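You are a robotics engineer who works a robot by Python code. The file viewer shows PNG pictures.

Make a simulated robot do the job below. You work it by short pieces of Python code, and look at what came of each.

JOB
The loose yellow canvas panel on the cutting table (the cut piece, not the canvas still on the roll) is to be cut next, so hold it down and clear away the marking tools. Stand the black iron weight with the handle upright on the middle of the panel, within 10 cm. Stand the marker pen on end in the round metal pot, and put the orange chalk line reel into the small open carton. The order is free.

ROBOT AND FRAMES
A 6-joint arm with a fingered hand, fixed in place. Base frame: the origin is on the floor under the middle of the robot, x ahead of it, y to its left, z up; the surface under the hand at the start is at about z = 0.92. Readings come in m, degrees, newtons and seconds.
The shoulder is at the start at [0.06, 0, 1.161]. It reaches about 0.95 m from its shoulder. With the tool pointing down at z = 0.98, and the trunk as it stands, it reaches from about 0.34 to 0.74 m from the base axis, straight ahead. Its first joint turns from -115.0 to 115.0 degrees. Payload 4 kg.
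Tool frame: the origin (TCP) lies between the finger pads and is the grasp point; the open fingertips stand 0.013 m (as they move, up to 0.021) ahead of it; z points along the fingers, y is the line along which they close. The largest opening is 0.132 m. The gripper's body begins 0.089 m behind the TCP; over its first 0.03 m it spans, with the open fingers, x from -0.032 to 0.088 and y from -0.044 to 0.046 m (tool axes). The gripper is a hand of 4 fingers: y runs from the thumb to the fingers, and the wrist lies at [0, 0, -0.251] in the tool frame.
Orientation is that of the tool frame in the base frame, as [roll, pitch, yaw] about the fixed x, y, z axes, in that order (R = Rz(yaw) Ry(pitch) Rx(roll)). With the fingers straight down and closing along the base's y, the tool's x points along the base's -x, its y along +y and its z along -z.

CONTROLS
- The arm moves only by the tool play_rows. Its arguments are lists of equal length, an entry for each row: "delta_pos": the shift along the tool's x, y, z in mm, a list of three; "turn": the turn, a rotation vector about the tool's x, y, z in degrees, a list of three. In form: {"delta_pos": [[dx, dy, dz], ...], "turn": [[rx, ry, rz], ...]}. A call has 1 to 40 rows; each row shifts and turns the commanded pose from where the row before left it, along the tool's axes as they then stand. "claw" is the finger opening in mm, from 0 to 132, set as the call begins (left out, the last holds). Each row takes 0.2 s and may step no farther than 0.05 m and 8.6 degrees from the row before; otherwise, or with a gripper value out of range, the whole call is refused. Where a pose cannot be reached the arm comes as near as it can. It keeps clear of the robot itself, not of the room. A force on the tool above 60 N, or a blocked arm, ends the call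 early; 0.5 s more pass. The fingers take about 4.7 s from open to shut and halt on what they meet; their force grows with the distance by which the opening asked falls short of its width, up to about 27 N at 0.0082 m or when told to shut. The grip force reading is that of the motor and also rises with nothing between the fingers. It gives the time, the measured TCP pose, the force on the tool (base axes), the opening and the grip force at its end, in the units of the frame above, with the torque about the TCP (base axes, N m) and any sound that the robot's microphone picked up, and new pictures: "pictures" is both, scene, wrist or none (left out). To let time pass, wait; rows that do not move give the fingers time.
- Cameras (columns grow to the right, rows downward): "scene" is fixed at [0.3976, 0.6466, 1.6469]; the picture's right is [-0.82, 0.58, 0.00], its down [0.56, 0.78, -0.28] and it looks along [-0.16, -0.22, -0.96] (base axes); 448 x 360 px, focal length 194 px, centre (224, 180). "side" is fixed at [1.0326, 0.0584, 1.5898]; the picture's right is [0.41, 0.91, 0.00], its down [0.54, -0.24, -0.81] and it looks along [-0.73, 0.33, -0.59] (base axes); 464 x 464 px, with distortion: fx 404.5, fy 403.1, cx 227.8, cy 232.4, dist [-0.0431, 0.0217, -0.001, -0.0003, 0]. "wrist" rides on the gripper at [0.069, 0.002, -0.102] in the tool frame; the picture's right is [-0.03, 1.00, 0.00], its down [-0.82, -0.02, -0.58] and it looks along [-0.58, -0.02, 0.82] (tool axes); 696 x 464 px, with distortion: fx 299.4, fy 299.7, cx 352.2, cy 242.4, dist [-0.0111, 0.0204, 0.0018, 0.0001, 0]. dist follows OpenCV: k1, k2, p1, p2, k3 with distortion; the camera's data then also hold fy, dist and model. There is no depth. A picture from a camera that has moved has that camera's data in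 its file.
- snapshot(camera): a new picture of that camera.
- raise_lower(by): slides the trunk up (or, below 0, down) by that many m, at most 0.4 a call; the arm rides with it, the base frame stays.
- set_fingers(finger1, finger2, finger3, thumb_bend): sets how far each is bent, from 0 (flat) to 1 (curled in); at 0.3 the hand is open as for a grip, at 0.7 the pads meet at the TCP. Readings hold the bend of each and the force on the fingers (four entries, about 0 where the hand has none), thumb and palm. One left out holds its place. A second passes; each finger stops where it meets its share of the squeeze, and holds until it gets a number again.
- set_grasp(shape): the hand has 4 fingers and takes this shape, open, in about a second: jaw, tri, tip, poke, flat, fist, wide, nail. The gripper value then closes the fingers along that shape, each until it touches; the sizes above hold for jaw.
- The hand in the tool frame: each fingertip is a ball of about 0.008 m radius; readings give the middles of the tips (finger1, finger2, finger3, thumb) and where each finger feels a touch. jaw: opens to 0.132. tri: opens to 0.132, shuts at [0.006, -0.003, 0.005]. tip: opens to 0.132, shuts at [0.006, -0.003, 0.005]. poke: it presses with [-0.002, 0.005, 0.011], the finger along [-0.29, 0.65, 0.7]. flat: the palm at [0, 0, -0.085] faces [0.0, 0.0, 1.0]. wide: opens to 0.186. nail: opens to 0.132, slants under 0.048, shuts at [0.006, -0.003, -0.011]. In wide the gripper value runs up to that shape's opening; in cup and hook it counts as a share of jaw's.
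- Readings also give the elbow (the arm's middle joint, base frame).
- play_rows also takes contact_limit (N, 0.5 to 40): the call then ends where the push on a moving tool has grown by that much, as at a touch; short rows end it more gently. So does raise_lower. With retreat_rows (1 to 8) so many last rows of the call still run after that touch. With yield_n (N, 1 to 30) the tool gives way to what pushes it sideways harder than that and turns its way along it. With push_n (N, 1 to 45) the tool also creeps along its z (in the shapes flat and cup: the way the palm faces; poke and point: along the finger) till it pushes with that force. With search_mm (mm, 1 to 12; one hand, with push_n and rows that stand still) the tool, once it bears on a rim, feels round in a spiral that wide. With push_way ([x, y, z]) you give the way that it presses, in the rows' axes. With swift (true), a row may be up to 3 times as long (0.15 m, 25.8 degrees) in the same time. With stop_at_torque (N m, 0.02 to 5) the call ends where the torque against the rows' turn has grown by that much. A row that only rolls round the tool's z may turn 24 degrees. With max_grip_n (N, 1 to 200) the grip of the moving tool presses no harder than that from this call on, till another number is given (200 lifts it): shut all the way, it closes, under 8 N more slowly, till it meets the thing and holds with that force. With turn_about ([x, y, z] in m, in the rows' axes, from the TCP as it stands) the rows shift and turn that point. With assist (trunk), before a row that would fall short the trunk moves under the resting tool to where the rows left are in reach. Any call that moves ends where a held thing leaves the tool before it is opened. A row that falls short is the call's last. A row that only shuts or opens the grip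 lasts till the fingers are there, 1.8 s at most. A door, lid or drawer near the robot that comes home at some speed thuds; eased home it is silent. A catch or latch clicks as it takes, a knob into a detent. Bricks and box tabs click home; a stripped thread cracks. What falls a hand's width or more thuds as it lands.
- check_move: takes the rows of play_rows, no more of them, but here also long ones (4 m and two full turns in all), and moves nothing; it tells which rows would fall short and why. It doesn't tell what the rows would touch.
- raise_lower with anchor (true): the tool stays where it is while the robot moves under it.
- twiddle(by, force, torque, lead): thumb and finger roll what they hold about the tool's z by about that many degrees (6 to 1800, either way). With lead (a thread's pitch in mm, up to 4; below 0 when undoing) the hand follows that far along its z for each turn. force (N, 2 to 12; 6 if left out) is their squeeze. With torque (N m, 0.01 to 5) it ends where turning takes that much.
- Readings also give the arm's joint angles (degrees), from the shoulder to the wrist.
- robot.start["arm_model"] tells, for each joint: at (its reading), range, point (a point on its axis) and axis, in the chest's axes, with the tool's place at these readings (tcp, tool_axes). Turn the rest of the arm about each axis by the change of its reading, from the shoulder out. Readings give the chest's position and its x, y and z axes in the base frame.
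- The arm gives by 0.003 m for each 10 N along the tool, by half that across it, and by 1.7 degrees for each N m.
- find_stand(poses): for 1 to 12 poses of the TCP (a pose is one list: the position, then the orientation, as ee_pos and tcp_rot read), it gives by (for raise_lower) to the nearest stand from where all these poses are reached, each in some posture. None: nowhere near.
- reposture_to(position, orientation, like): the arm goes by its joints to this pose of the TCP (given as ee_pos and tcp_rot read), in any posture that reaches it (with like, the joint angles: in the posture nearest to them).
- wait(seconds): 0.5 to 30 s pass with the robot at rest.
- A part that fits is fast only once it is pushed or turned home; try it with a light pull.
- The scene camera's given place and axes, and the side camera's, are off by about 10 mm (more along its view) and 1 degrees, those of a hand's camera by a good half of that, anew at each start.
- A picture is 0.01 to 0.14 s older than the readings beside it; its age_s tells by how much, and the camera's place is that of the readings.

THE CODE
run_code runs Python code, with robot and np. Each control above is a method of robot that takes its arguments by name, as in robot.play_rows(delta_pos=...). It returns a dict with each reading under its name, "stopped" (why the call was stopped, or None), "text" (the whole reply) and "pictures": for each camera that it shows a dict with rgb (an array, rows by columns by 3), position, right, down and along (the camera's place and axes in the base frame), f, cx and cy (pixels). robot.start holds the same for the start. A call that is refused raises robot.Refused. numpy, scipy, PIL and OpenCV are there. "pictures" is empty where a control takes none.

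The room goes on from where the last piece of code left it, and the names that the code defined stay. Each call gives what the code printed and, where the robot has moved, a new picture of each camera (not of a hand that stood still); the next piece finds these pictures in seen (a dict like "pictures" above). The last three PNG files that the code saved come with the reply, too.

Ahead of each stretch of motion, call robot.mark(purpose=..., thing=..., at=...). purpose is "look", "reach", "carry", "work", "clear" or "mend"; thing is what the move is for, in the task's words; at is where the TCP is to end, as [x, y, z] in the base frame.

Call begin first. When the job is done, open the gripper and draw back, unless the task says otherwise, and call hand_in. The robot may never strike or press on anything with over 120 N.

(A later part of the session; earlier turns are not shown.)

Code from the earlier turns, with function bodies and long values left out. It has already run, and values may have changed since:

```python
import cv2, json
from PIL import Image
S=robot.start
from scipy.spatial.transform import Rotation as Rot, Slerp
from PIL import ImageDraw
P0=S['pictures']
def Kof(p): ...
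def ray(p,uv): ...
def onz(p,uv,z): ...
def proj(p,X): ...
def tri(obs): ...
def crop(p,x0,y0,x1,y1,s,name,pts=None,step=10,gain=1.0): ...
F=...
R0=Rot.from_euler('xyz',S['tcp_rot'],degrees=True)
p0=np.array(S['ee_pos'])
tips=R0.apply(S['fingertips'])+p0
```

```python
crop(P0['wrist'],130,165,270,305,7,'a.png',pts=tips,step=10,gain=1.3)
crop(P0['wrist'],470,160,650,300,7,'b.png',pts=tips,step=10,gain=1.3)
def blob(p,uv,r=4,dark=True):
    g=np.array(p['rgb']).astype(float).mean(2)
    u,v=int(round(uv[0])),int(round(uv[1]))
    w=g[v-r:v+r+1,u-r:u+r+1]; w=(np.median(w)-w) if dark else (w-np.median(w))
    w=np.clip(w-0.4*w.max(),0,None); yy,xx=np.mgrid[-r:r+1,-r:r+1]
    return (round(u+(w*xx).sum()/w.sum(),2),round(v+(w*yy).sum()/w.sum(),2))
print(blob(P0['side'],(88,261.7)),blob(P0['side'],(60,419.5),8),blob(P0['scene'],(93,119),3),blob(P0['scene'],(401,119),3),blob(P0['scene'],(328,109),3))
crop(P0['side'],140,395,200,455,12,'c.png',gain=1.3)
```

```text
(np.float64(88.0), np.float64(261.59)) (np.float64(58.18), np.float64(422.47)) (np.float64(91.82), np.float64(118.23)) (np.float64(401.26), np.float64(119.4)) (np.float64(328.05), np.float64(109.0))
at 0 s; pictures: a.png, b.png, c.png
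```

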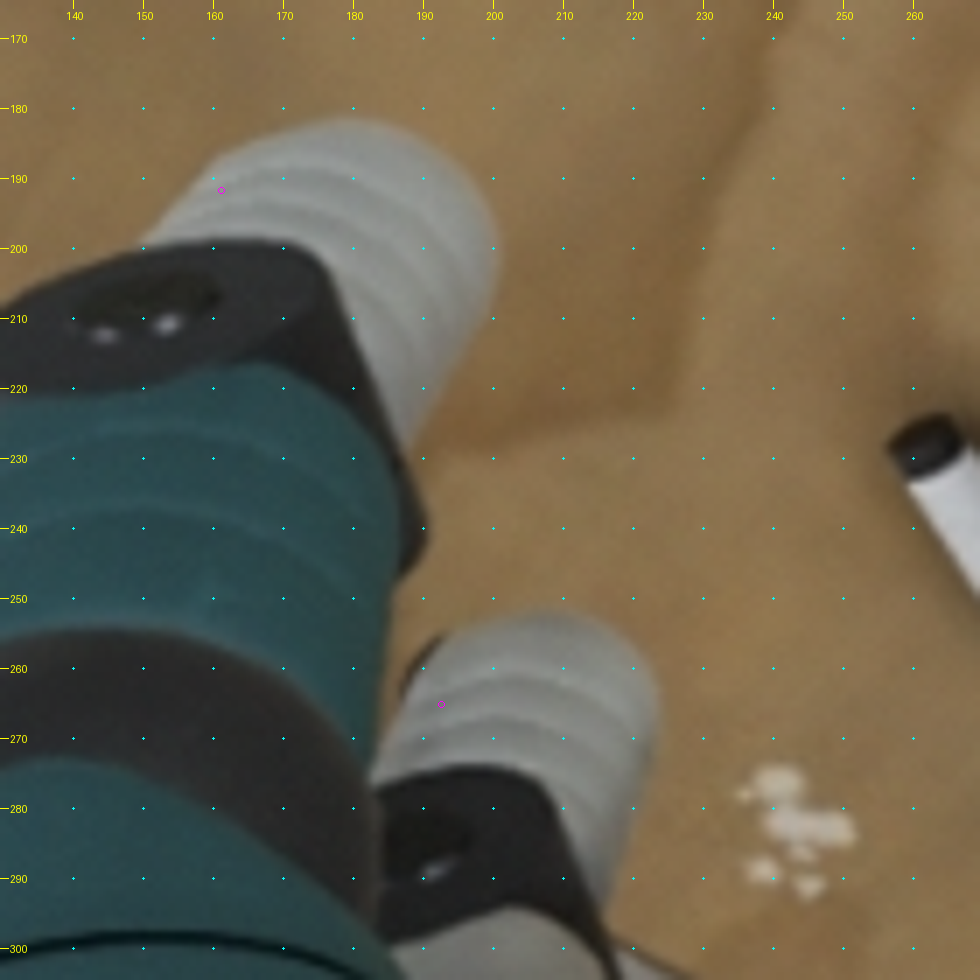

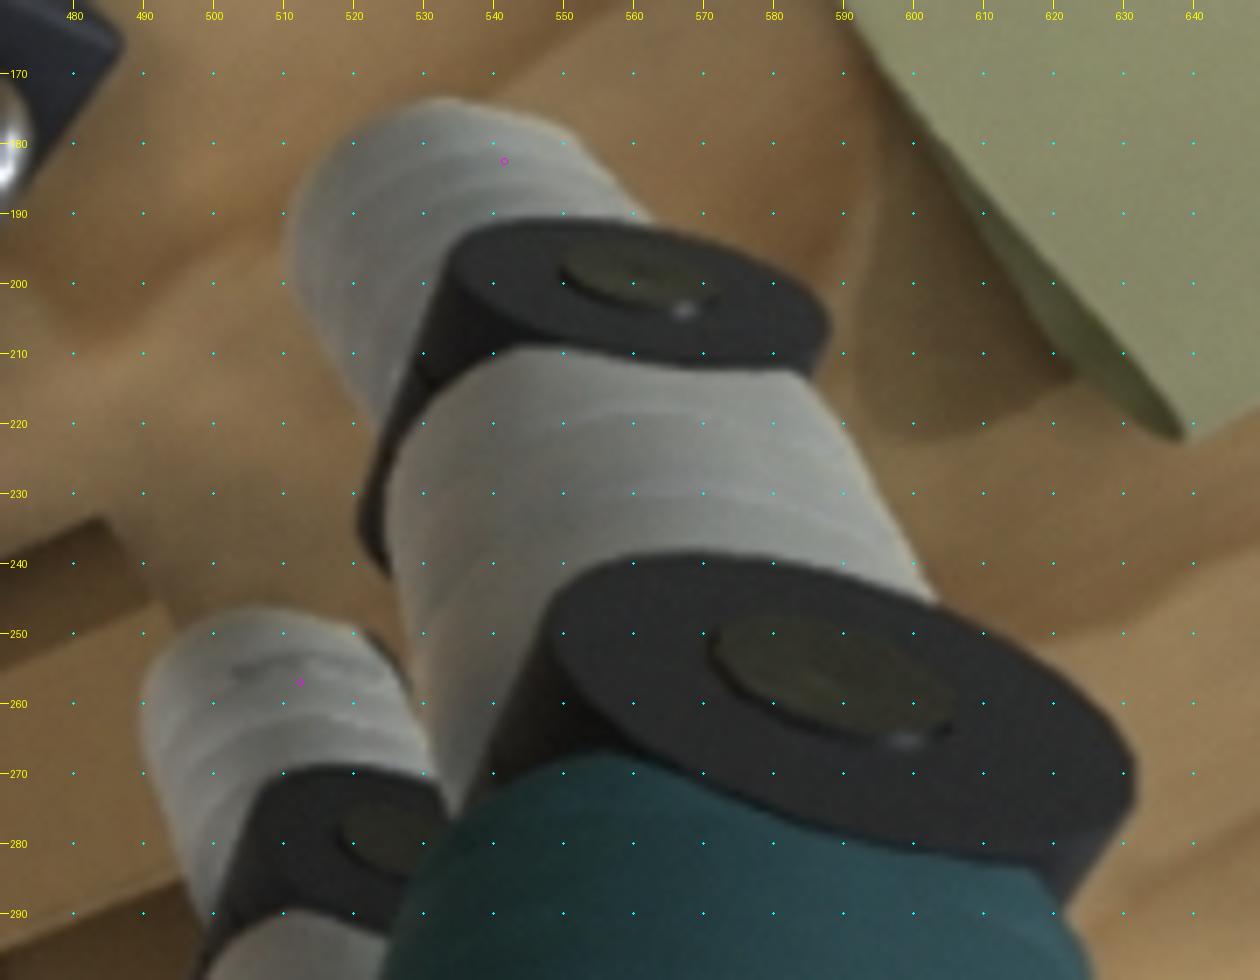

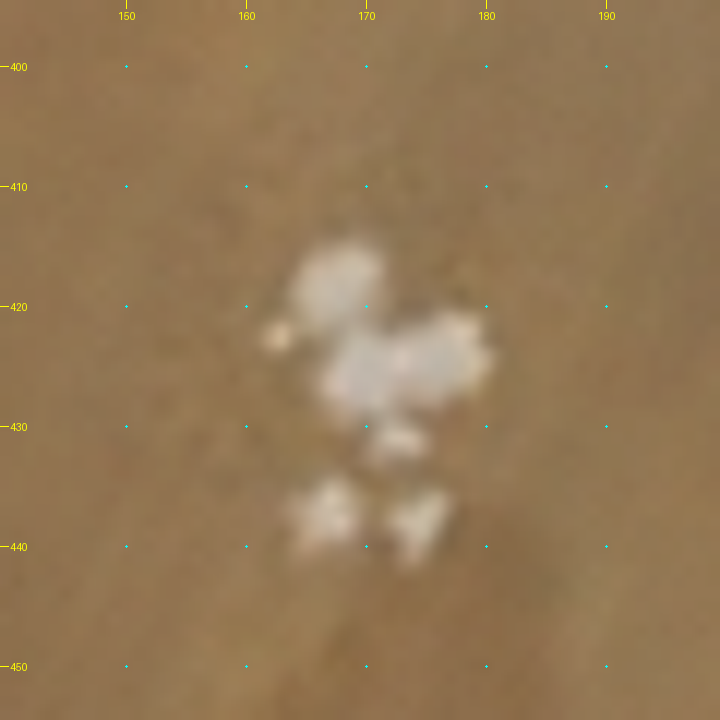

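```python
from scipy.optimize import least_squares
F.update({
'ch1':dict(wrist=(240.8,276.2),side=(167.6,418.2),scene=(93.7,159.3)),
'ch2':dict(wrist=(238.6,288.9),side=(166.8,437.4),scene=(85.2,161.3)),
'ch3':dict(wrist=(245.2,291.1),side=(174.4,438),scene=(85,164.3)),
'P1':dict(side=(144.3,215.6),scene=(242.5,102.4)),
'P2':dict(side=(223.5,134.3),scene=(401,125.5)),
's1':dict(side=(146.3,203.5),scene=(257.8,99)),
's2':dict(side=(88,261.6),scene=(190.3,89.6)),
's3':dict(side=(217.8,133),scene=(401.3,119.4)),
's4':dict(side=(60,419.5),scene=(93,118.9)),
})
TAB=['ch1','ch2','ch3','P1','P2','s1','s2','s3','s4','spot','c1b']
# views: name -> (cam type, picture, tool R)
VIEWS={'wrist':('wrist',P0['wrist']),'side':('side',P0['side']),'scene':('scene',P0['scene'])}
KNOWN=[('side',tips[0],(241.6,153.4),.7),('side',tips[1],(249.8,160.6),.7),('side',tips[2],(180.6,175.3),.7),('side',tips[3],(174.2,167.2),.7),
('scene',tips[0],(184.5,132.7),.7),('scene',tips[1],(170.8,140.5),.7),
('wrist',tips[0],(534,194),3),('wrist',tips[1],(507.5,263.5),3),('wrist',tips[2],(205.5,269),3),('wrist',tips[3],(177,202),3)]
def corr(p,d):
    A=np.array([p['right'],p['down'],p['along']],float).T
    U,_,Vt=np.linalg.svd(A);A=U@Vt
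    q=dict(p); q['position']=np.array(p['position'])+A@d[:3]
    B=A@Rot.from_rotvec(d[3:]).as_matrix()
    q['right'],q['down'],q['along']=B.T
    return q
SIG={'c1':2.5,'c2':2,'w1':1.5,'w2':1.5,'w3':1.5,'w4':1.5,'mA':1,'mB':1}
def BA(zt_prior=(0.92,0.005)):
    global CAL,PT,ZT
    names=[k for k in F if len(F[k])>1]
    X0=np.array([tri([(VIEWS[c][1],np.array(uv)) for c,uv in F[k].items()])[0] for k in names])
    cams=['wrist','side','scene']
    def res(x):
        D={c:x[6*i:6*i+6] for i,c in enumerate(cams)}; zt=x[18]; X=x[19:].reshape(-1,3)
        V={n:corr(p,D[c]) for n,(c,p) in VIEWS.items()}
        r=[]
        for k,Xk in zip(names,X):
            for c,uv in F[k].items(): r+=list((proj(V[c],Xk)[0]-uv)/SIG.get(k,.6)/(1 if c in cams else 2))
            if k in TAB: r.append((Xk[2]-zt)/.001)
        for c,Xk,uv,s in KNOWN: r+=list((proj(V[c],Xk)[0]-uv)/s)
        for c in cams:
            m=.6 if c=='wrist' else 1
            r+=list(D[c]/(m*np.array([.006,.006,.012,.011,.011,.011])))
        r.append((zt-zt_prior[0])/zt_prior[1])
        return np.array(r)
    s=least_squares(res,np.r_[np.zeros(18),.92,X0.ravel()],loss='soft_l1',x_scale=.01)
    CAL={c:s.x[6*i:6*i+6] for i,c in enumerate(cams)};ZT=s.x[18]
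    PT=dict(zip(names,s.x[19:].reshape(-1,3)))
    print('cost',s.cost,'zt',ZT)
    for c in cams: print(c,(CAL[c][:3]*1000).round(1),np.degrees(CAL[c][3:]).round(2))
    V={n:corr(p,CAL[c]) for n,(c,p) in VIEWS.items()}
    for k in names: print(k,PT[k].round(4),[list((proj(V[c],PT[k])[0]-uv).round(1).tolist()) for c,uv in F[k].items()])
    print([(c,(proj(V[c],X)[0]-uv).round(1).tolist()) for c,X,uv,s in KNOWN])
    return V
V=BA()
for uv,z in [((210,291),.96),((430,333),.96),((210,291),.92),((430,333),.92)]: print(onz(V['scene'],uv,z))
print(tri([(V['scene'],np.array((210,291))),(V['wrist'],np.array((639,222)))]))
print(tri([(V['scene'],np.array((430,333))),(V['side'],np.array((408,155)))]))
```

```text
cost 7.339355798976966 zt 0.9204011299155517
wrist [-1.2 -3.1 -8.1] [-0.11 -0.2  -0.11]
side [-3.6  3.2 -4.7] [ 0.14 -0.25  0.4 ]
scene [ 0.3 -0.7 14.8] [ 0.03 -0.38 -0.13]
disc [0.4318 0.2588 0.9439] [[-0.2, -0.1], [0.4, 0.0], [-0.1, -0.1]]
knob [0.4361 0.2787 0.949 ] [[0.1, -0.0], [-0.0, 0.1], [-0.1, -0.2]]
rtip [0.4423 0.3044 0.931 ] [[-0.0, 0.0], [0.0, 0.0], [0.0, -0.0]]
mA [0.5385 0.1684 0.9285] [[-0.4, 0.0], [0.5, 0.1], [0.3, -0.1]]
mB [0.6663 0.2124 0.9293] [[0.1, -0.1], [-0.1, -0.1], [-0.3, 0.3]]
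pot [0.3311 0.4511 1.0188] [[0.0, 0.1], [-0.1, 0.0], [0.2, -0.1]]
w1 [0.4126 0.4532 0.9441] [[0.4, -0.0], [-0.2, 0.3], [-0.5, -0.4]]
w2 [0.4373 0.5046 0.9451] [[0.3, -0.0], [-0.4, 0.2], [-0.5, 0.1]]
w3 [0.5324 0.4595 0.9484] [[0.2, 0.2], [-0.2, 0.2], [0.2, -0.2]]
w4 [0.507  0.4087 0.9474] [[-0.4, 0.0], [0.8, -0.1], [0.5, -0.3]]
spot [0.7003 0.4084 0.9203] [[-0.0, 0.1], [0.1, -0.0]]
c1 [0.6194 0.4551 1.0279] [[-3.6, 0.1], [1.6, -1.5], [2.4, 1.4]]
c2 [0.7031 0.4989 1.0298] [[0.5, 0.1], [-0.0, 0.4], [-0.1, -0.7]]
c3 [0.6457 0.5891 1.0317] [[-0.0, -0.0], [-0.0, 0.0]]
c4 [0.5665 0.537  1.0302] [[-0.0, -0.0], [-0.0, 0.1]]
c1b [0.6227 0.4462 0.9209] [[0.2, -0.2], [-0.1, 0.4]]
ch1 [0.6535 0.1057 0.9202] [[-0.1, 0.2], [0.0, -0.1], [0.1, -0.0]]
ch2 [0.6855 0.094  0.9203] [[0.0, 0.0], [-0.0, -0.0], [-0.1, 0.0]]
ch3 [0.6917 0.1053 0.9203] [[-0.0, 0.0], [-0.0, -0.1], [-0.1, 0.1]]
P1 [0.0148 0.2352 0.9205] [[-0.1, 0.0], [0.1, 0.2]]
P2 [-0.4538  0.7033  0.9203] [[0.2, -0.2], [-0.1, -0.2]]
s1 [-0.0499  0.259   0.9204] [[-0.1, 0.0], [0.0, 0.1]]
s2 [0.1629 0.0472 0.9205] [[-0.0, 0.1], [0.1, 0.0]]
s3 [-0.4766  0.6856  0.9204] [[-0.1, -0.1], [-0.0, 0.1]]
s4 [ 0.5792 -0.0661  0.9203] [[0.0, -0.0], [-0.1, -0.0]]
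[('side', [0.6, 0.1]), ('side', [-0.2, -0.2]), ('side', [-0.3, -0.2]), ('side', [-0.2, 0.1]), ('scene', [-0.2, 0.1]), ('scene', [-0.0, -0.1]), ('wrist', [-0.2, -0.4]), ('wrist', [-0.2, -1.1]), ('wrist', [-0.4, 0.3]), ('wrist', [0.9, -0.5])]
[0.52885552 0.75152721 0.96      ]
[0.06153061 1.2134095  0.96      ]
[0.53683493 0.75798139 0.92      ]
[0.04172939 1.24732077 0.92      ]
(array([0.53180814, 0.75368463, 0.94612763]), [array([-0.1,  0. ]), array([ 0.1, -0.1])])
(array([0.04773504, 1.23851324, 0.93126593]), [array([0.1, 0.3]), array([-0.2,  0. ])])
at 0 s; pictures: none, as the robot has not moved
```

```python
crop(P0['wrist'],400,135,500,235,11,'a.png',gain=2.0)
crop(P0['side'],265,252,315,315,16,'b.png',gain=2.0)
crop(P0['scene'],155,188,200,222,24,'c.png',gain=2.0,step=5)
```

```text
at 0 s; pictures: a.png, b.png, c.png
```

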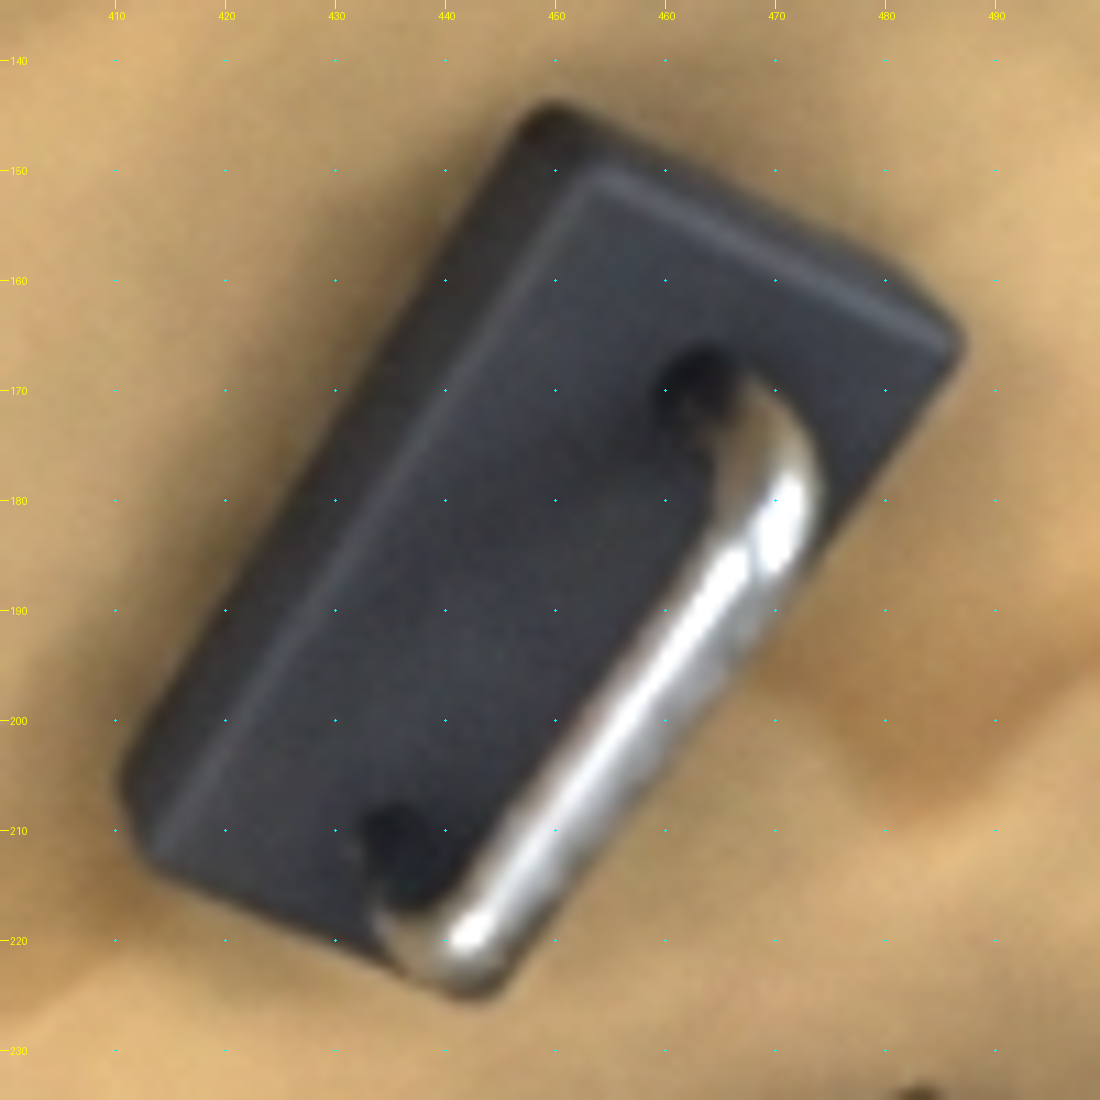

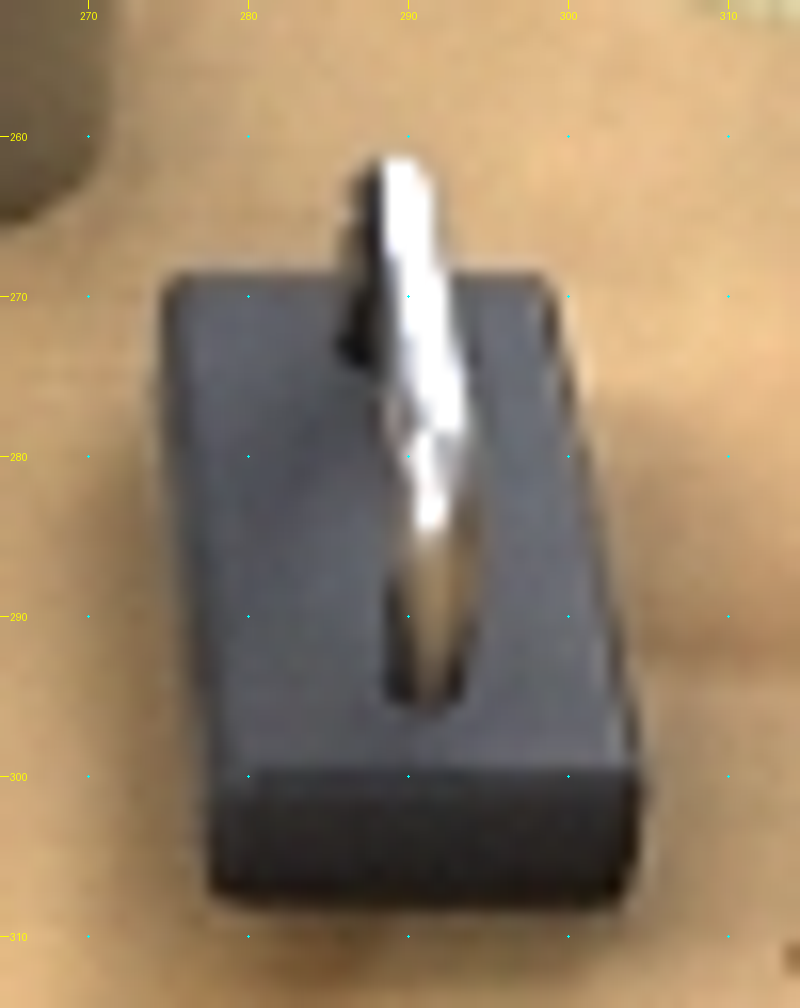

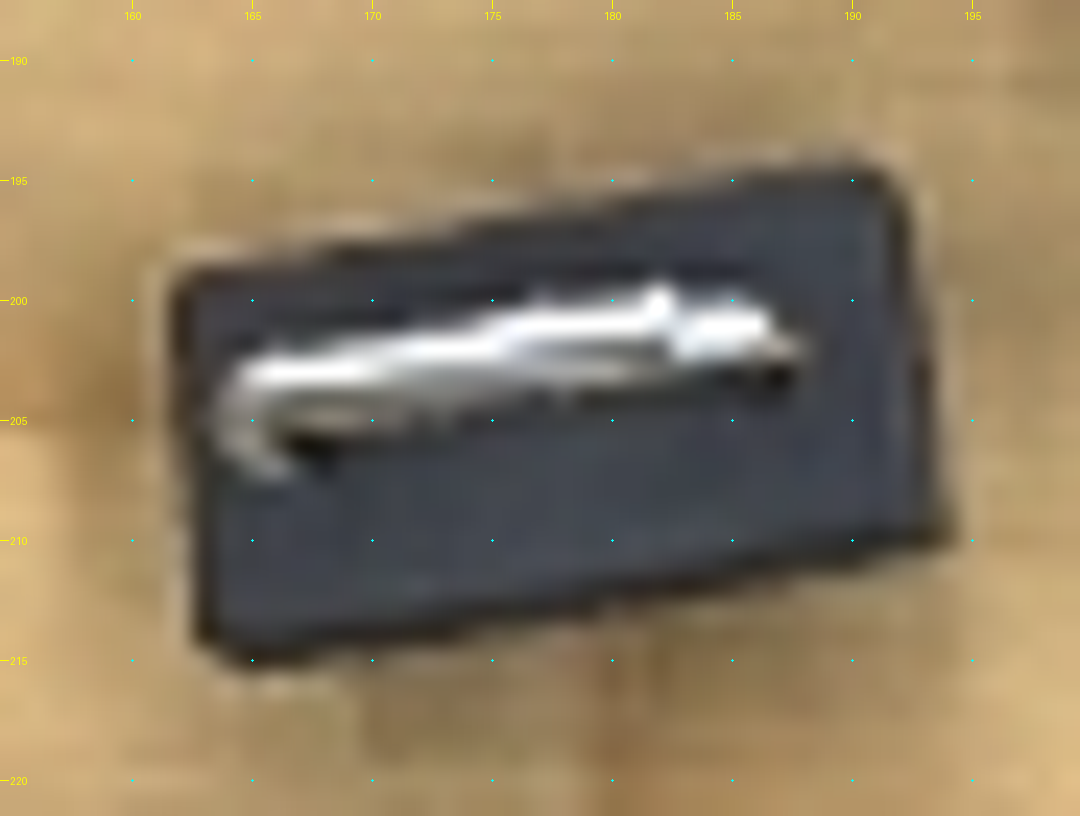

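```python
A_=np.array
pa,e=tri([(V['wrist'],A_((463,170.3))),(V['side'],A_((288,273))),(V['scene'],A_((187.3,202.8)))]);print(pa,e)
pb,e=tri([(V['wrist'],A_((435.3,211))),(V['side'],A_((291,294.3))),(V['scene'],A_((166.6,206.3)))]);print(pb,e)
d=(pb-pa);d[2]=0;print(np.linalg.norm(d),np.degrees(np.arctan2(d[1],d[0])));d/=np.linalg.norm(d);n=A_([-d[1],d[0],0]);wc=(pa+pb)/2;print(wc)
def onplane(p,uv,x0,n):
    o,v=ray(p,uv);return o+v*((x0-o)@n)/(v@n)
for uv in [(467,187),(458.3,200),(451,210),(444.5,219),(453,200),(463.6,200)]:
    X=onplane(V['wrist'],uv,wc,n);print(uv,((X-wc)@d).round(4),X[2].round(4))
# reel outline on top plane
rd=PT['rtip']-PT['disc'];rd[2]=0;rd/=np.linalg.norm(rd);rn=A_([-rd[1],rd[0],0]);print('reel heading',np.degrees(np.arctan2(rd[1],rd[0])))
for uv in [(294,160),(294,170),(297,152),(305,150),(315,151),(325,158),(337,165),(337,171),(325,175.5),(312,178),(303,177),(297,174)]:
    X=onz(V['wrist'],uv,.942)-PT['disc'];print(uv,(X@rd*1000).round(1),(X@rn*1000).round(1))
for uv in [(447.5,97),(523,77),(495,46.5),(477,128)]:
    print(np.linalg.norm(onz(V['wrist'],uv,1.0188)-PT['pot']))
for k in ['c1','c2','c3','c4']: print(k,tri([(V[c],A_(F[k][c])) for c in('side','scene')]))
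AM=S['arm_model']
def fk(q,chest=A_(S['chest position']),full=False):
    R=np.eye(3);t=np.zeros(3);pts=[]
    for i in range(7):
        p=A_(AM['point'][i]);a=A_(AM['axis'][i]);pts.append(R@p+t+chest)
        if np.linalg.norm(a)<.5: continue
        Ri=Rot.from_rotvec(a/np.linalg.norm(a)*np.radians(q[i]-AM['at'][i])).as_matrix()
        t=t+R@(p-Ri@p);R=R@Ri
    out=(R@A_(AM['tcp'])+t+chest,Rot.from_matrix(R@A_(AM['tool_axes']).T))
    return out+(pts,) if full else out
def ik(p,R,q0,chest=A_(S['chest position'])):
    idx=[0,1,3,4,5,6]
    def ex(x): q=np.zeros(7);q[idx]=x;return q
    def r(x):
        pp,RR=fk(ex(x),chest);return np.r_[(pp-p)*1000,np.degrees((RR*R.inv()).as_rotvec())*3]
    rg=A_(AM['range'])[idx]
    s=least_squares(r,np.clip(A_(q0,float)[idx],rg[:,0]+.01,rg[:,1]-.01),bounds=(rg[:,0],rg[:,1]))
    return ex(s.x),np.linalg.norm(s.fun)
def ori(xh,tilt=0,th=0):
    # tool down, tool x along heading xh; then fingers tilted by tilt toward heading th
    R=Rot.from_euler('xyz',[180,0,xh],degrees=True)
    a=np.radians(th);return Rot.from_rotvec(A_([np.sin(a),-np.cos(a),0])*np.radians(tilt))*R
q0=S['joint angles']
for nm,p,R in [('w',[.4725,.456,.975],ori(154.7,12,64.7)),('pan',[.036,.725,.975],ori(182,12,92)),('panup',[.036,.70,1.08],ori(182,12,92)),
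  ('reel',[.434,.267,.94],ori(77)),('cart',[.64,.522,.985],ori(213,23,33)),('cartup',[.62,.51,1.07],ori(213,23,33)),('mk',[.565,.178,.94],ori(199))]:
    q,e=ik(A_(p),R,q0);print(nm,q.round(1),round(e,2),R.apply([0,0,1]).round(2))
for th in [19,0,40,59,80,100,120,140]:
  for tl in (70,80):
    q,e=ik(A_([.331,.451,1.05]),ori(th+180+180,0)*Rot.identity() if False else ori(th,tl,th),q0);print(th,tl,q.round(1),round(e,2))
```

```text
[0.44162854 0.47288966 0.94733892] [array([ 0.9, -0.8]), array([-0.1,  0.1]), array([-0.4, -0. ])]
[0.50635503 0.44215389 0.94798147] [array([-0.2,  0.5]), array([0.2, 0.1]), array([ 0.3, -0.2])]
0.07165337453947093 -25.400997118639687
[0.47399179 0.45752177 0.94766019]
(467, 187) -0.0251 0.9822
(458.3, 200) -0.0054 0.9837
(451, 210) 0.0113 0.9836
(444.5, 219) 0.0267 0.9837
(453, 200) 0.0012 0.9721
(463.6, 200) -0.0116 0.9947
reel heading 76.99914314250508
(294, 160) -19.3 2.4
(294, 170) -17.9 -11.9
(297, 152) -16.3 14.3
(305, 150) -6.1 19.2
(315, 151) 7.2 20.5
(325, 158) 21.8 13.7
(337, 165) 39.5 7.3
(337, 171) 41.0 -1.2
(325, 175.5) 25.6 -11.2
(312, 178) 8.2 -18.7
(303, 177) -4.5 -19.8
(297, 174) -13.2 -17.0
0.035938010020058725
0.03398455945541894
0.03369303441013115
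0.03664895513668576
c1 (array([0.6227845 , 0.44813367, 1.03023631]), [array([-0.2, -0. ]), array([-0. ,  0.1])])
c2 (array([0.70305884, 0.50013406, 1.02990307]), [array([0.5, 0.1]), array([ 0.1, -0.3])])
c3 (array([0.64567822, 0.58908078, 1.03175597]), [array([-0., -0.]), array([-0.,  0.])])
c4 (array([0.56645291, 0.53692307, 1.03022664]), [array([-0.1, -0. ]), array([-0.,  0.])])
w [-46.4  48.3   0.   83.5   6.2  37.  -22.9] 0.0 [ 0.09  0.19 -0.98]
pan [-92.   67.9   0.   39.1   0.   60.9  -0. ] 0.0 [-0.01  0.21 -0.98]
panup [-92.   56.7   0.   43.9  -0.   67.4   0. ] 0.0 [-0.01  0.21 -0.98]
reel [-35.6  40.2   0.  110.7   0.   29.2  48.6] 0.0 [ 0. -0. -1.]
cart [-43.3  71.9   0.   31.1  -4.9  54.5 -77.6] 0.0 [ 0.33  0.21 -0.92]
cartup [-43.8  60.7   0.   39.8  -5.   56.9 -77.4] 0.0 [ 0.33  0.21 -0.92]
mk [-19.4  47.6   0.   92.3   0.   40.1 -89.6] 0.0 [-0.  0. -1.]
19 70 [-82.9  42.2   0.  128.1  67.5 -66.   80.4] 0.0
19 80 [-84.4  48.7   0.  128.   66.  -78.6  86.9] 0.0
0 70 [-85.7  46.6   0.  112.2  93.6 -69.9  67.4] 0.0
0 80 [-87.1  52.2   0.  111.4  90.1 -79.6  73.3] 0.0
40 70 [-73.4  39.9   0.  140.8  33.3 -70.6  90.4] 0.0
40 80 [-74.6  47.8   0.  141.4  34.  -87.6  95.2] 0.0
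59 70 [-51.   39.4   0.  144.2 164.   73.4 -88.2] 24.71
59 80 [-50.7  48.5   0.  145.2 164.   93.5 -92.4] 24.59
80 70 [-43.6  40.    0.  140.  143.7  70.  -90. ] 0.0
80 80 [-42.4  47.8   0.  140.5 143.   86.6 -95. ] 0.0
100 70 [-35.1  42.3   0.  127.4 111.3  66.  -79.9] 0.0
100 80 [-33.5  48.8   0.  127.3 112.8  78.5 -86.3] 0.0
120 70 [-32.4  47.2   0.  110.5  84.3  70.7 -66.3] 0.0
120 80 [-31.   52.7   0.  109.6  87.9  80.2 -72. ] 0.0
140 70 [-33.6  54.1   0.   90.7  65.3  82.8 -56.1] 0.0
140 80 [-32.4  59.3   0.   88.8  69.9  90.6 -59.7] 0.0
at 0 s; pictures: none, as the robot has not moved
```

```python
from scipy.ndimage import gaussian_filter1d
CMD=[A_(S['ee_pos'],float),Rot.from_euler('xyz',S['tcp_rot'],degrees=True)]
def pose(r): return A_(r['ee_pos'],float),Rot.from_euler('xyz',r['tcp_rot'],degrees=True)
def path(wps,v=.035,w=6.5,blend=.12,nmin=3,start=None):
    W=[tuple(start or CMD)]+[(A_(p,float),R) for p,R in wps]
    L=[max(np.linalg.norm(b[0]-a[0])/v,np.degrees((a[1].inv()*b[1]).magnitude())/w,1e-3) for a,b in zip(W,W[1:])]
    s=np.r_[0,np.cumsum(L)];N=601;u=np.linspace(0,s[-1],N)
    P=np.stack([np.interp(u,s,[x[0][i] for x in W]) for i in range(3)],1)
    Q=Slerp(s,Rot.concatenate([x[1] for x in W]))(np.clip(u,0,s[-1])).as_quat()
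    for i in range(1,N):
        if Q[i]@Q[i-1]<0:Q[i]*=-1
    Z=np.c_[P,Q]
    if len(W)>2:
        sg=min(blend*6/s[-1],.08)*N
        Zp=np.r_[2*Z[0]-Z[:0:-1],Z,2*Z[-1]-Z[-2::-1]];Z=gaussian_filter1d(Zp,sg,axis=0)[N-1:2*N-1]
    n=max(nmin,int(np.ceil(s[-1]+2)))
    vel=np.minimum(1,np.minimum(np.arange(1,n+1),np.arange(n,0,-1))/3.);t=np.cumsum(vel)/vel.sum()*s[-1]
    Zs=np.stack([np.interp(t,u,Z[:,i]) for i in range(7)],1)
    return [(z[:3],Rot.from_quat(z[3:])) for z in Zs]
def rows(ps,start=None):
    p,R=start or CMD;dp=[];tn=[]
    for p2,R2 in ps:
        dp.append((R.inv().apply(p2-p)*1000).round(3).tolist());tn.append(np.degrees((R.inv()*R2).as_rotvec()).round(4).tolist());p,R=p2,R2
    return dict(delta_pos=dp,turn=tn)
def show(r):
    global LAST;LAST=r
    print(r['text']);p,R=pose(r);print('meas-cmd mm',((p-CMD[0])*1000).round(1),'deg',np.degrees((R*CMD[1].inv()).as_rotvec()).round(2))
def play(ps,**k):
    global CMD
    r=robot.play_rows(**rows(ps),**k)
    CMD=list(ps[-1]) if not r['stopped'] else list(pose(r))
    show(r);return r
def sim(ps,q=None,every=3):
    q=A_(q if q is not None else LAST['joint angles'],float)
    for i,(p,R) in enumerate(ps):
        q2,e=ik(p,R,q,A_(LAST['chest position']))
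        if i%every==0 or i==len(ps)-1 or e>.5: print(i,p.round(3),q2.round(0),'dq',np.abs(q2-q).max().round(1),'e',round(e,1))
        q=q2
    return q
LAST=S
bar=A_([.4738,.4573,.9837]);Rw=ori(154.6,12,64.6);zw=Rw.apply([0,0,1])
ps=path([(bar-zw*.11,Rw),(bar-zw*.05,Rw)],v=.025,nmin=14)
print(len(ps));sim(ps);print(robot.check_move(**rows(ps))['text'])
robot.mark(purpose='reach',thing='black iron weight with the handle',at=(bar+zw*.003).tolist())
r=play(ps,claw=50)
```

```text
14
0 [0.362 0.328 1.227] [-47.  16.   0.  90.   0.  74. -42.] dq 1.2 e 0.0
3 [0.392 0.36  1.187] [-47.  22.   0.  89.   2.  66. -36.] dq 2.9 e 0.0
6 [0.426 0.396 1.142] [-46.  29.   0.  86.   4.  58. -30.] dq 2.6 e 0.0
9 [0.459 0.431 1.095] [-46.  36.   0.  83.   5.  50. -23.] dq 2.4 e 0.0
12 [0.469 0.447 1.04 ] [-46.  42.   0.  83.   6.  44. -22.] dq 1.6 e 0.0
13 [0.469 0.448 1.033] [-46.  43.   0.  83.   6.  43. -22.] dq 0.8 e 0.0
every row is in reach
fingertips at the last pose, as now bent (base frame): [[0.485, 0.523, 1.044], [0.517, 0.507, 1.044], [0.455, 0.377, 1.013], [0.422, 0.392, 1.013]]
clock: 3.2
ee_pos: [0.4713, 0.4493, 1.033]
tcp_rot: [168.0, -0.1, 154.8]
ft_force: [0.4, 1.2, 0.2]
moment: [-0.01, 0.03, 0.01]
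width: 0.0502
gripper_force: 0.1
shape: jaw
bend: [0.55, 0.55, 0.55, 0.55]
finger forces: [0.0, 0.0, 0.0, 0.0, 0.0, 0.0]
fingertips: [[0.018, 0.0331, 0.0048], [-0.0178, 0.0333, 0.0054], [-0.018, -0.0333, 0.0047], [0.0183, -0.0325, 0.0053]]
joint angles: [-45.9, 42.8, 0.0, 82.5, 5.7, 43.6, -22.7]
elbow: [0.2626, 0.2085, 1.4218]
joints allow a turn about the tool's z of: [190.0, -150.0]
trunk travel left (down, up): [-0.868, 0.122]
chest position: [0.001, 0.0001, 1.1615]
chest axes: [[1.0, 0.0, -0.0001], [0.0, 1.0, -0.0001], [0.0001, 0.0001, 1.0]]
meas-cmd mm [2.  1.4 0.4] deg [0.04 0.09 0.2 ]
at 3 s; pictures: scene, wrist, side
```

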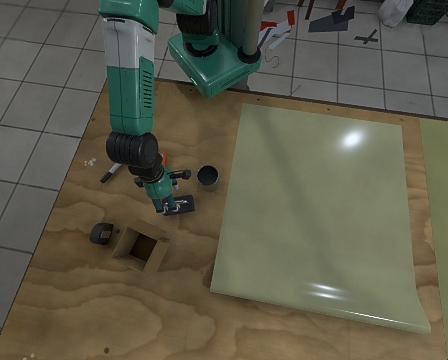

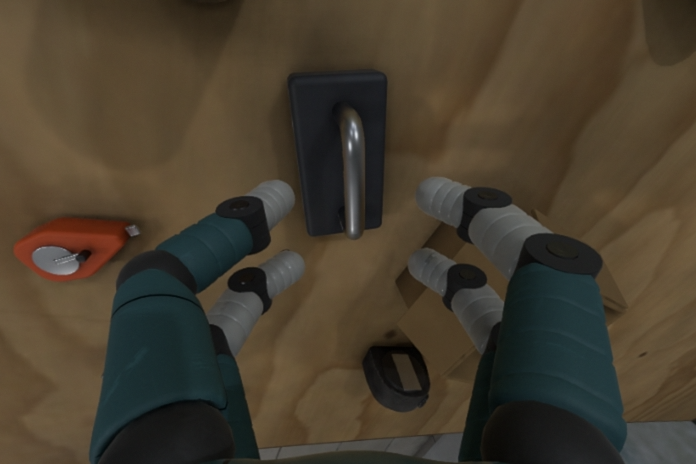

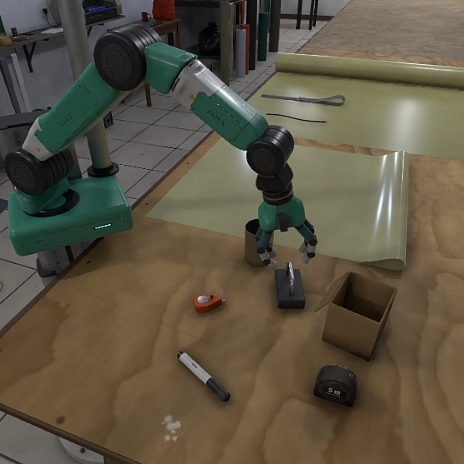

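```python
P1=dict(seen)
def cal(P): return {c:corr(p,CAL[c]) for c,p in P.items()}
V1=cal(P1)
p,R=pose(r);t1=R.apply(r['fingertips'])+p
pts=np.r_[[bar+d*s for s in(-.025,0,.025)],[pa,pb],[PT[k] for k in('w1','w2','w3','w4','disc','rtip','knob','spot','c1b')],t1]
crop(V1['wrist'],240,60,480,290,5,'a.png',pts=pts,gain=1.8)
crop(V1['wrist'],0,190,160,300,7,'b.png',pts=pts,gain=1.5)
crop(V1['side'],240,190,340,315,9,'c.png',pts=pts,gain=1.5)
print(blob(P1['wrist'],(392,334),7))
```

```text
(np.float64(390.38), np.float64(334.93))
at 3 s; pictures: a.png, b.png, c.png
```

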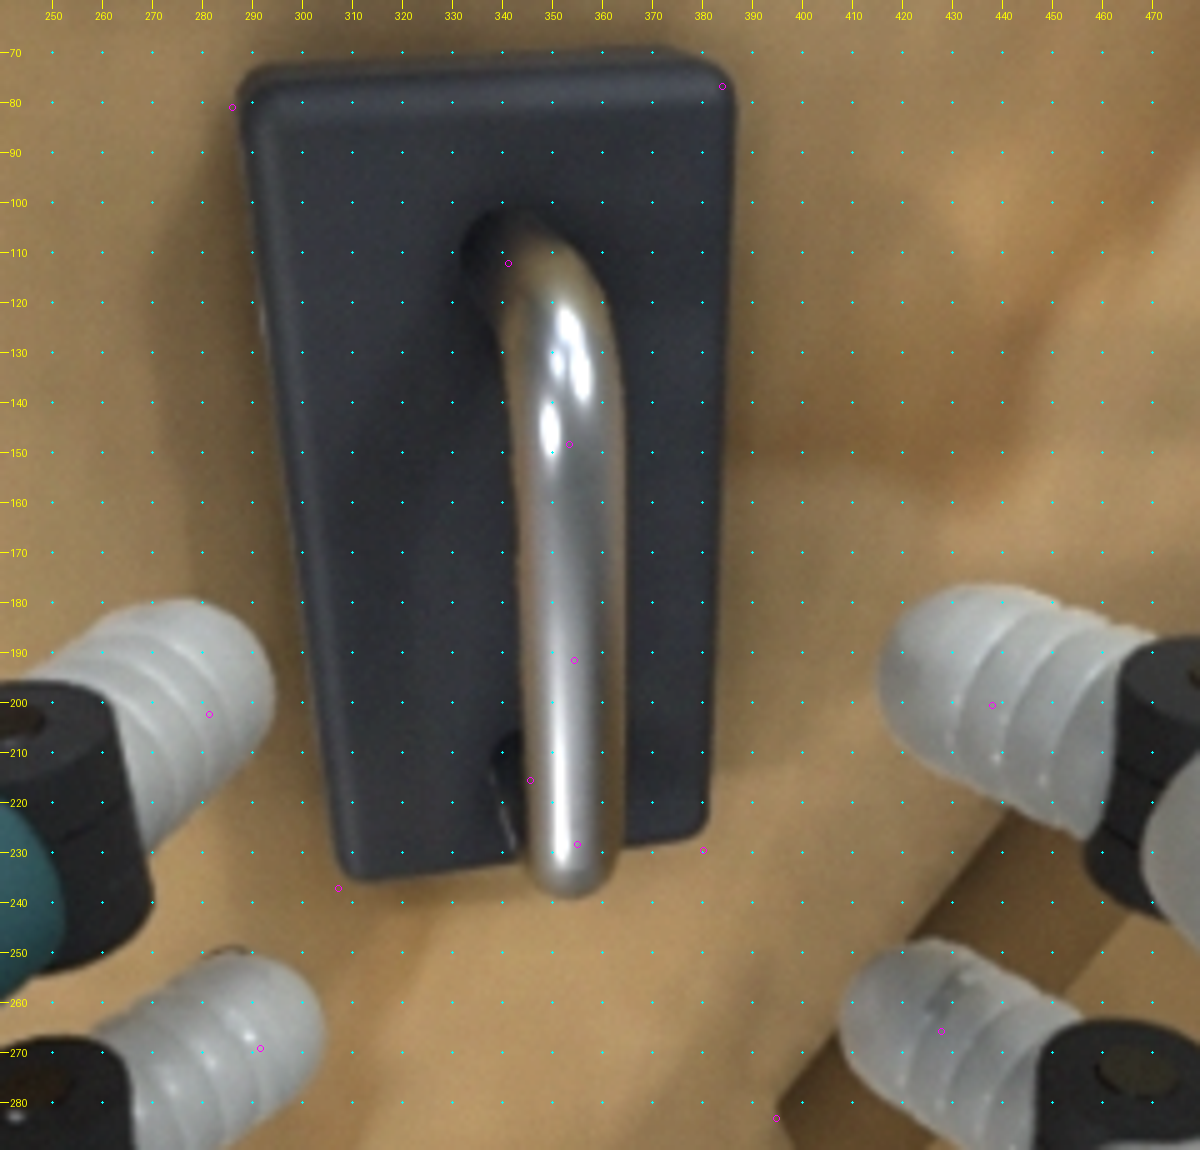

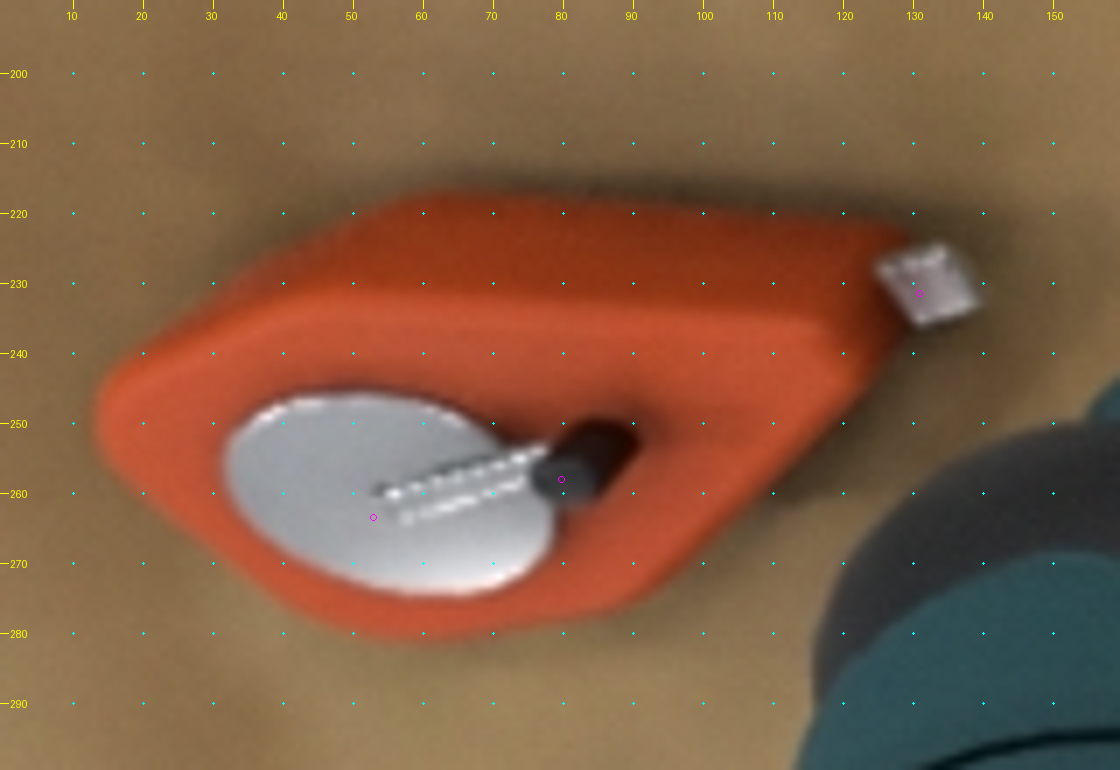

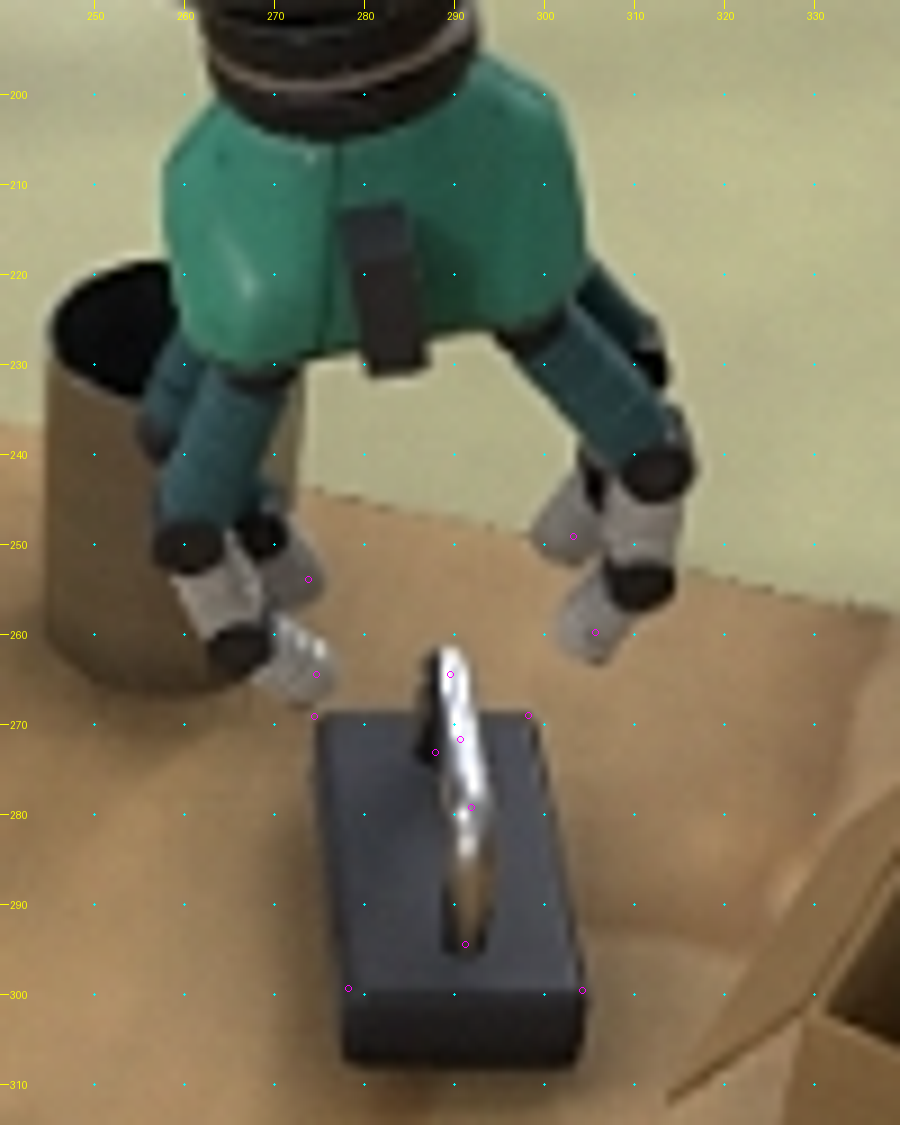

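```python
print(fk(r['joint angles'],A_(r['chest position']))[0])
CMD[0]=CMD[0]+A_([.0016,.0012,.0004])
gw=bar+zw*.001
r=play(path([(gw,Rw)],v=.012),claw=30)
r=play([tuple(CMD)],claw=0)
```

```text
[0.47141739 0.44847108 1.03328355]
clock: 5.0
ee_pos: [0.4725, 0.4585, 0.9837]
tcp_rot: [168.0, -0.1, 154.8]
ft_force: [-0.9, 0.4, 0.6]
moment: [0.0, -0.01, -0.01]
width: 0.0289
gripper_force: 0.1
shape: jaw
bend: [0.61, 0.61, 0.61, 0.61]
finger forces: [0.0, 0.0, 0.0, 0.0, 0.0, 0.0]
fingertips: [[0.0178, 0.0232, 0.0052], [-0.0178, 0.0225, 0.0055], [-0.0174, -0.0229, 0.0049], [0.0181, -0.023, 0.0047]]
joint angles: [-46.4, 47.9, 0.0, 82.5, 6.2, 38.5, -22.9]
elbow: [0.2772, 0.2295, 1.3969]
joints allow a turn about the tool's z of: [190.0, -150.0]
trunk travel left (down, up): [-0.868, 0.122]
chest position: [0.001, 0.0001, 1.1614]
chest axes: [[1.0, 0.0, -0.0001], [0.0, 1.0, -0.0001], [0.0001, 0.0001, 1.0]]
meas-cmd mm [-1.4  1.   1. ] deg [0.04 0.09 0.2 ]
clock: 6.7
ee_pos: [0.4737, 0.4589, 0.9767]
tcp_rot: [168.0, -0.2, 154.8]
ft_force: [0.1, 0.2, -8.7]
mean force: [0.04, 0.25, -2.44]
moment: [0.08, -0.03, 0.01]
width: 0.0024
gripper_force: 2.7
shape: jaw
bend: [0.72, 0.72, 0.71, 0.69]
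finger forces: [0.1, 0.0, 0.1, 0.0, 0.0, 0.0]
fingertips: [[0.0184, 0.004, 0.0035], [-0.0185, 0.0029, 0.0028], [-0.018, -0.0072, 0.0036], [0.0178, -0.0068, 0.0039]]
joint angles: [-46.4, 48.3, 0.0, 82.6, 6.3, 38.0, -23.0]
elbow: [0.2769, 0.2286, 1.3929]
joints allow a turn about the tool's z of: [190.0, -150.0]
trunk travel left (down, up): [-0.868, 0.122]
chest position: [0.0008, 0.0016, 1.161]
chest axes: [[1.0, 0.0, -0.0009], [0.0, 1.0, -0.0009], [0.0009, 0.0009, 1.0]]
meas-cmd mm [-0.2  1.4 -6. ] deg [0.09 0.18 0.2 ]
at 7 s; pictures: scene, wrist, side
```

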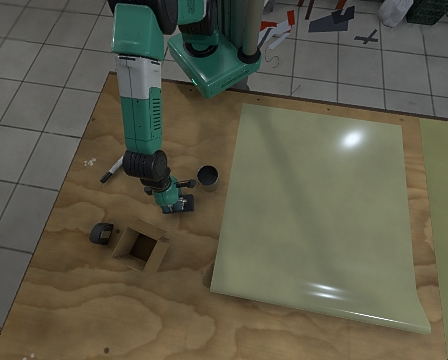

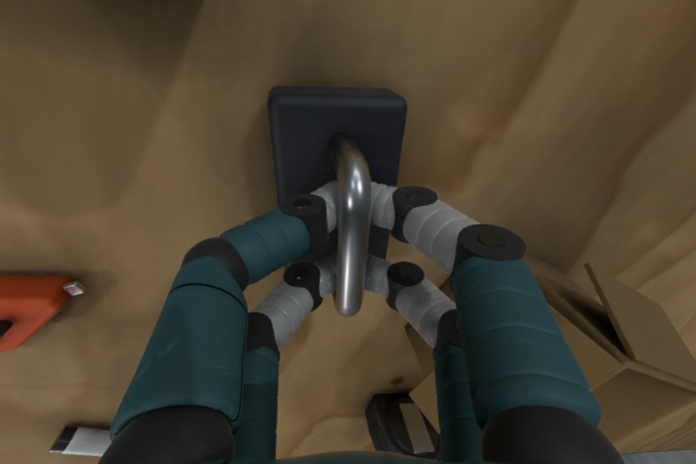

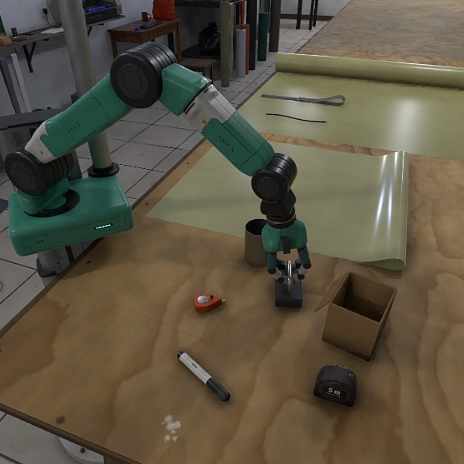

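```python
P2=dict(seen);V2=cal(P2)
p,R=pose(r);t2=R.apply(r['fingertips'])+p
pts=np.r_[[bar+d*s for s in(-.025,0,.025)],[pa,pb],[PT[k] for k in('w1','w2','w3','w4','rtip','spot','c1b')],t2]
crop(V2['wrist'],170,70,550,360,3,'a.png',pts=pts,gain=1.8,step=20)
crop(V2['scene'],145,165,215,225,14,'b.png',pts=pts,gain=1.5)
crop(V2['side'],245,215,335,320,10,'c.png',pts=pts,gain=1.7)
```

```text
at 7 s; pictures: a.png, b.png, c.png
```

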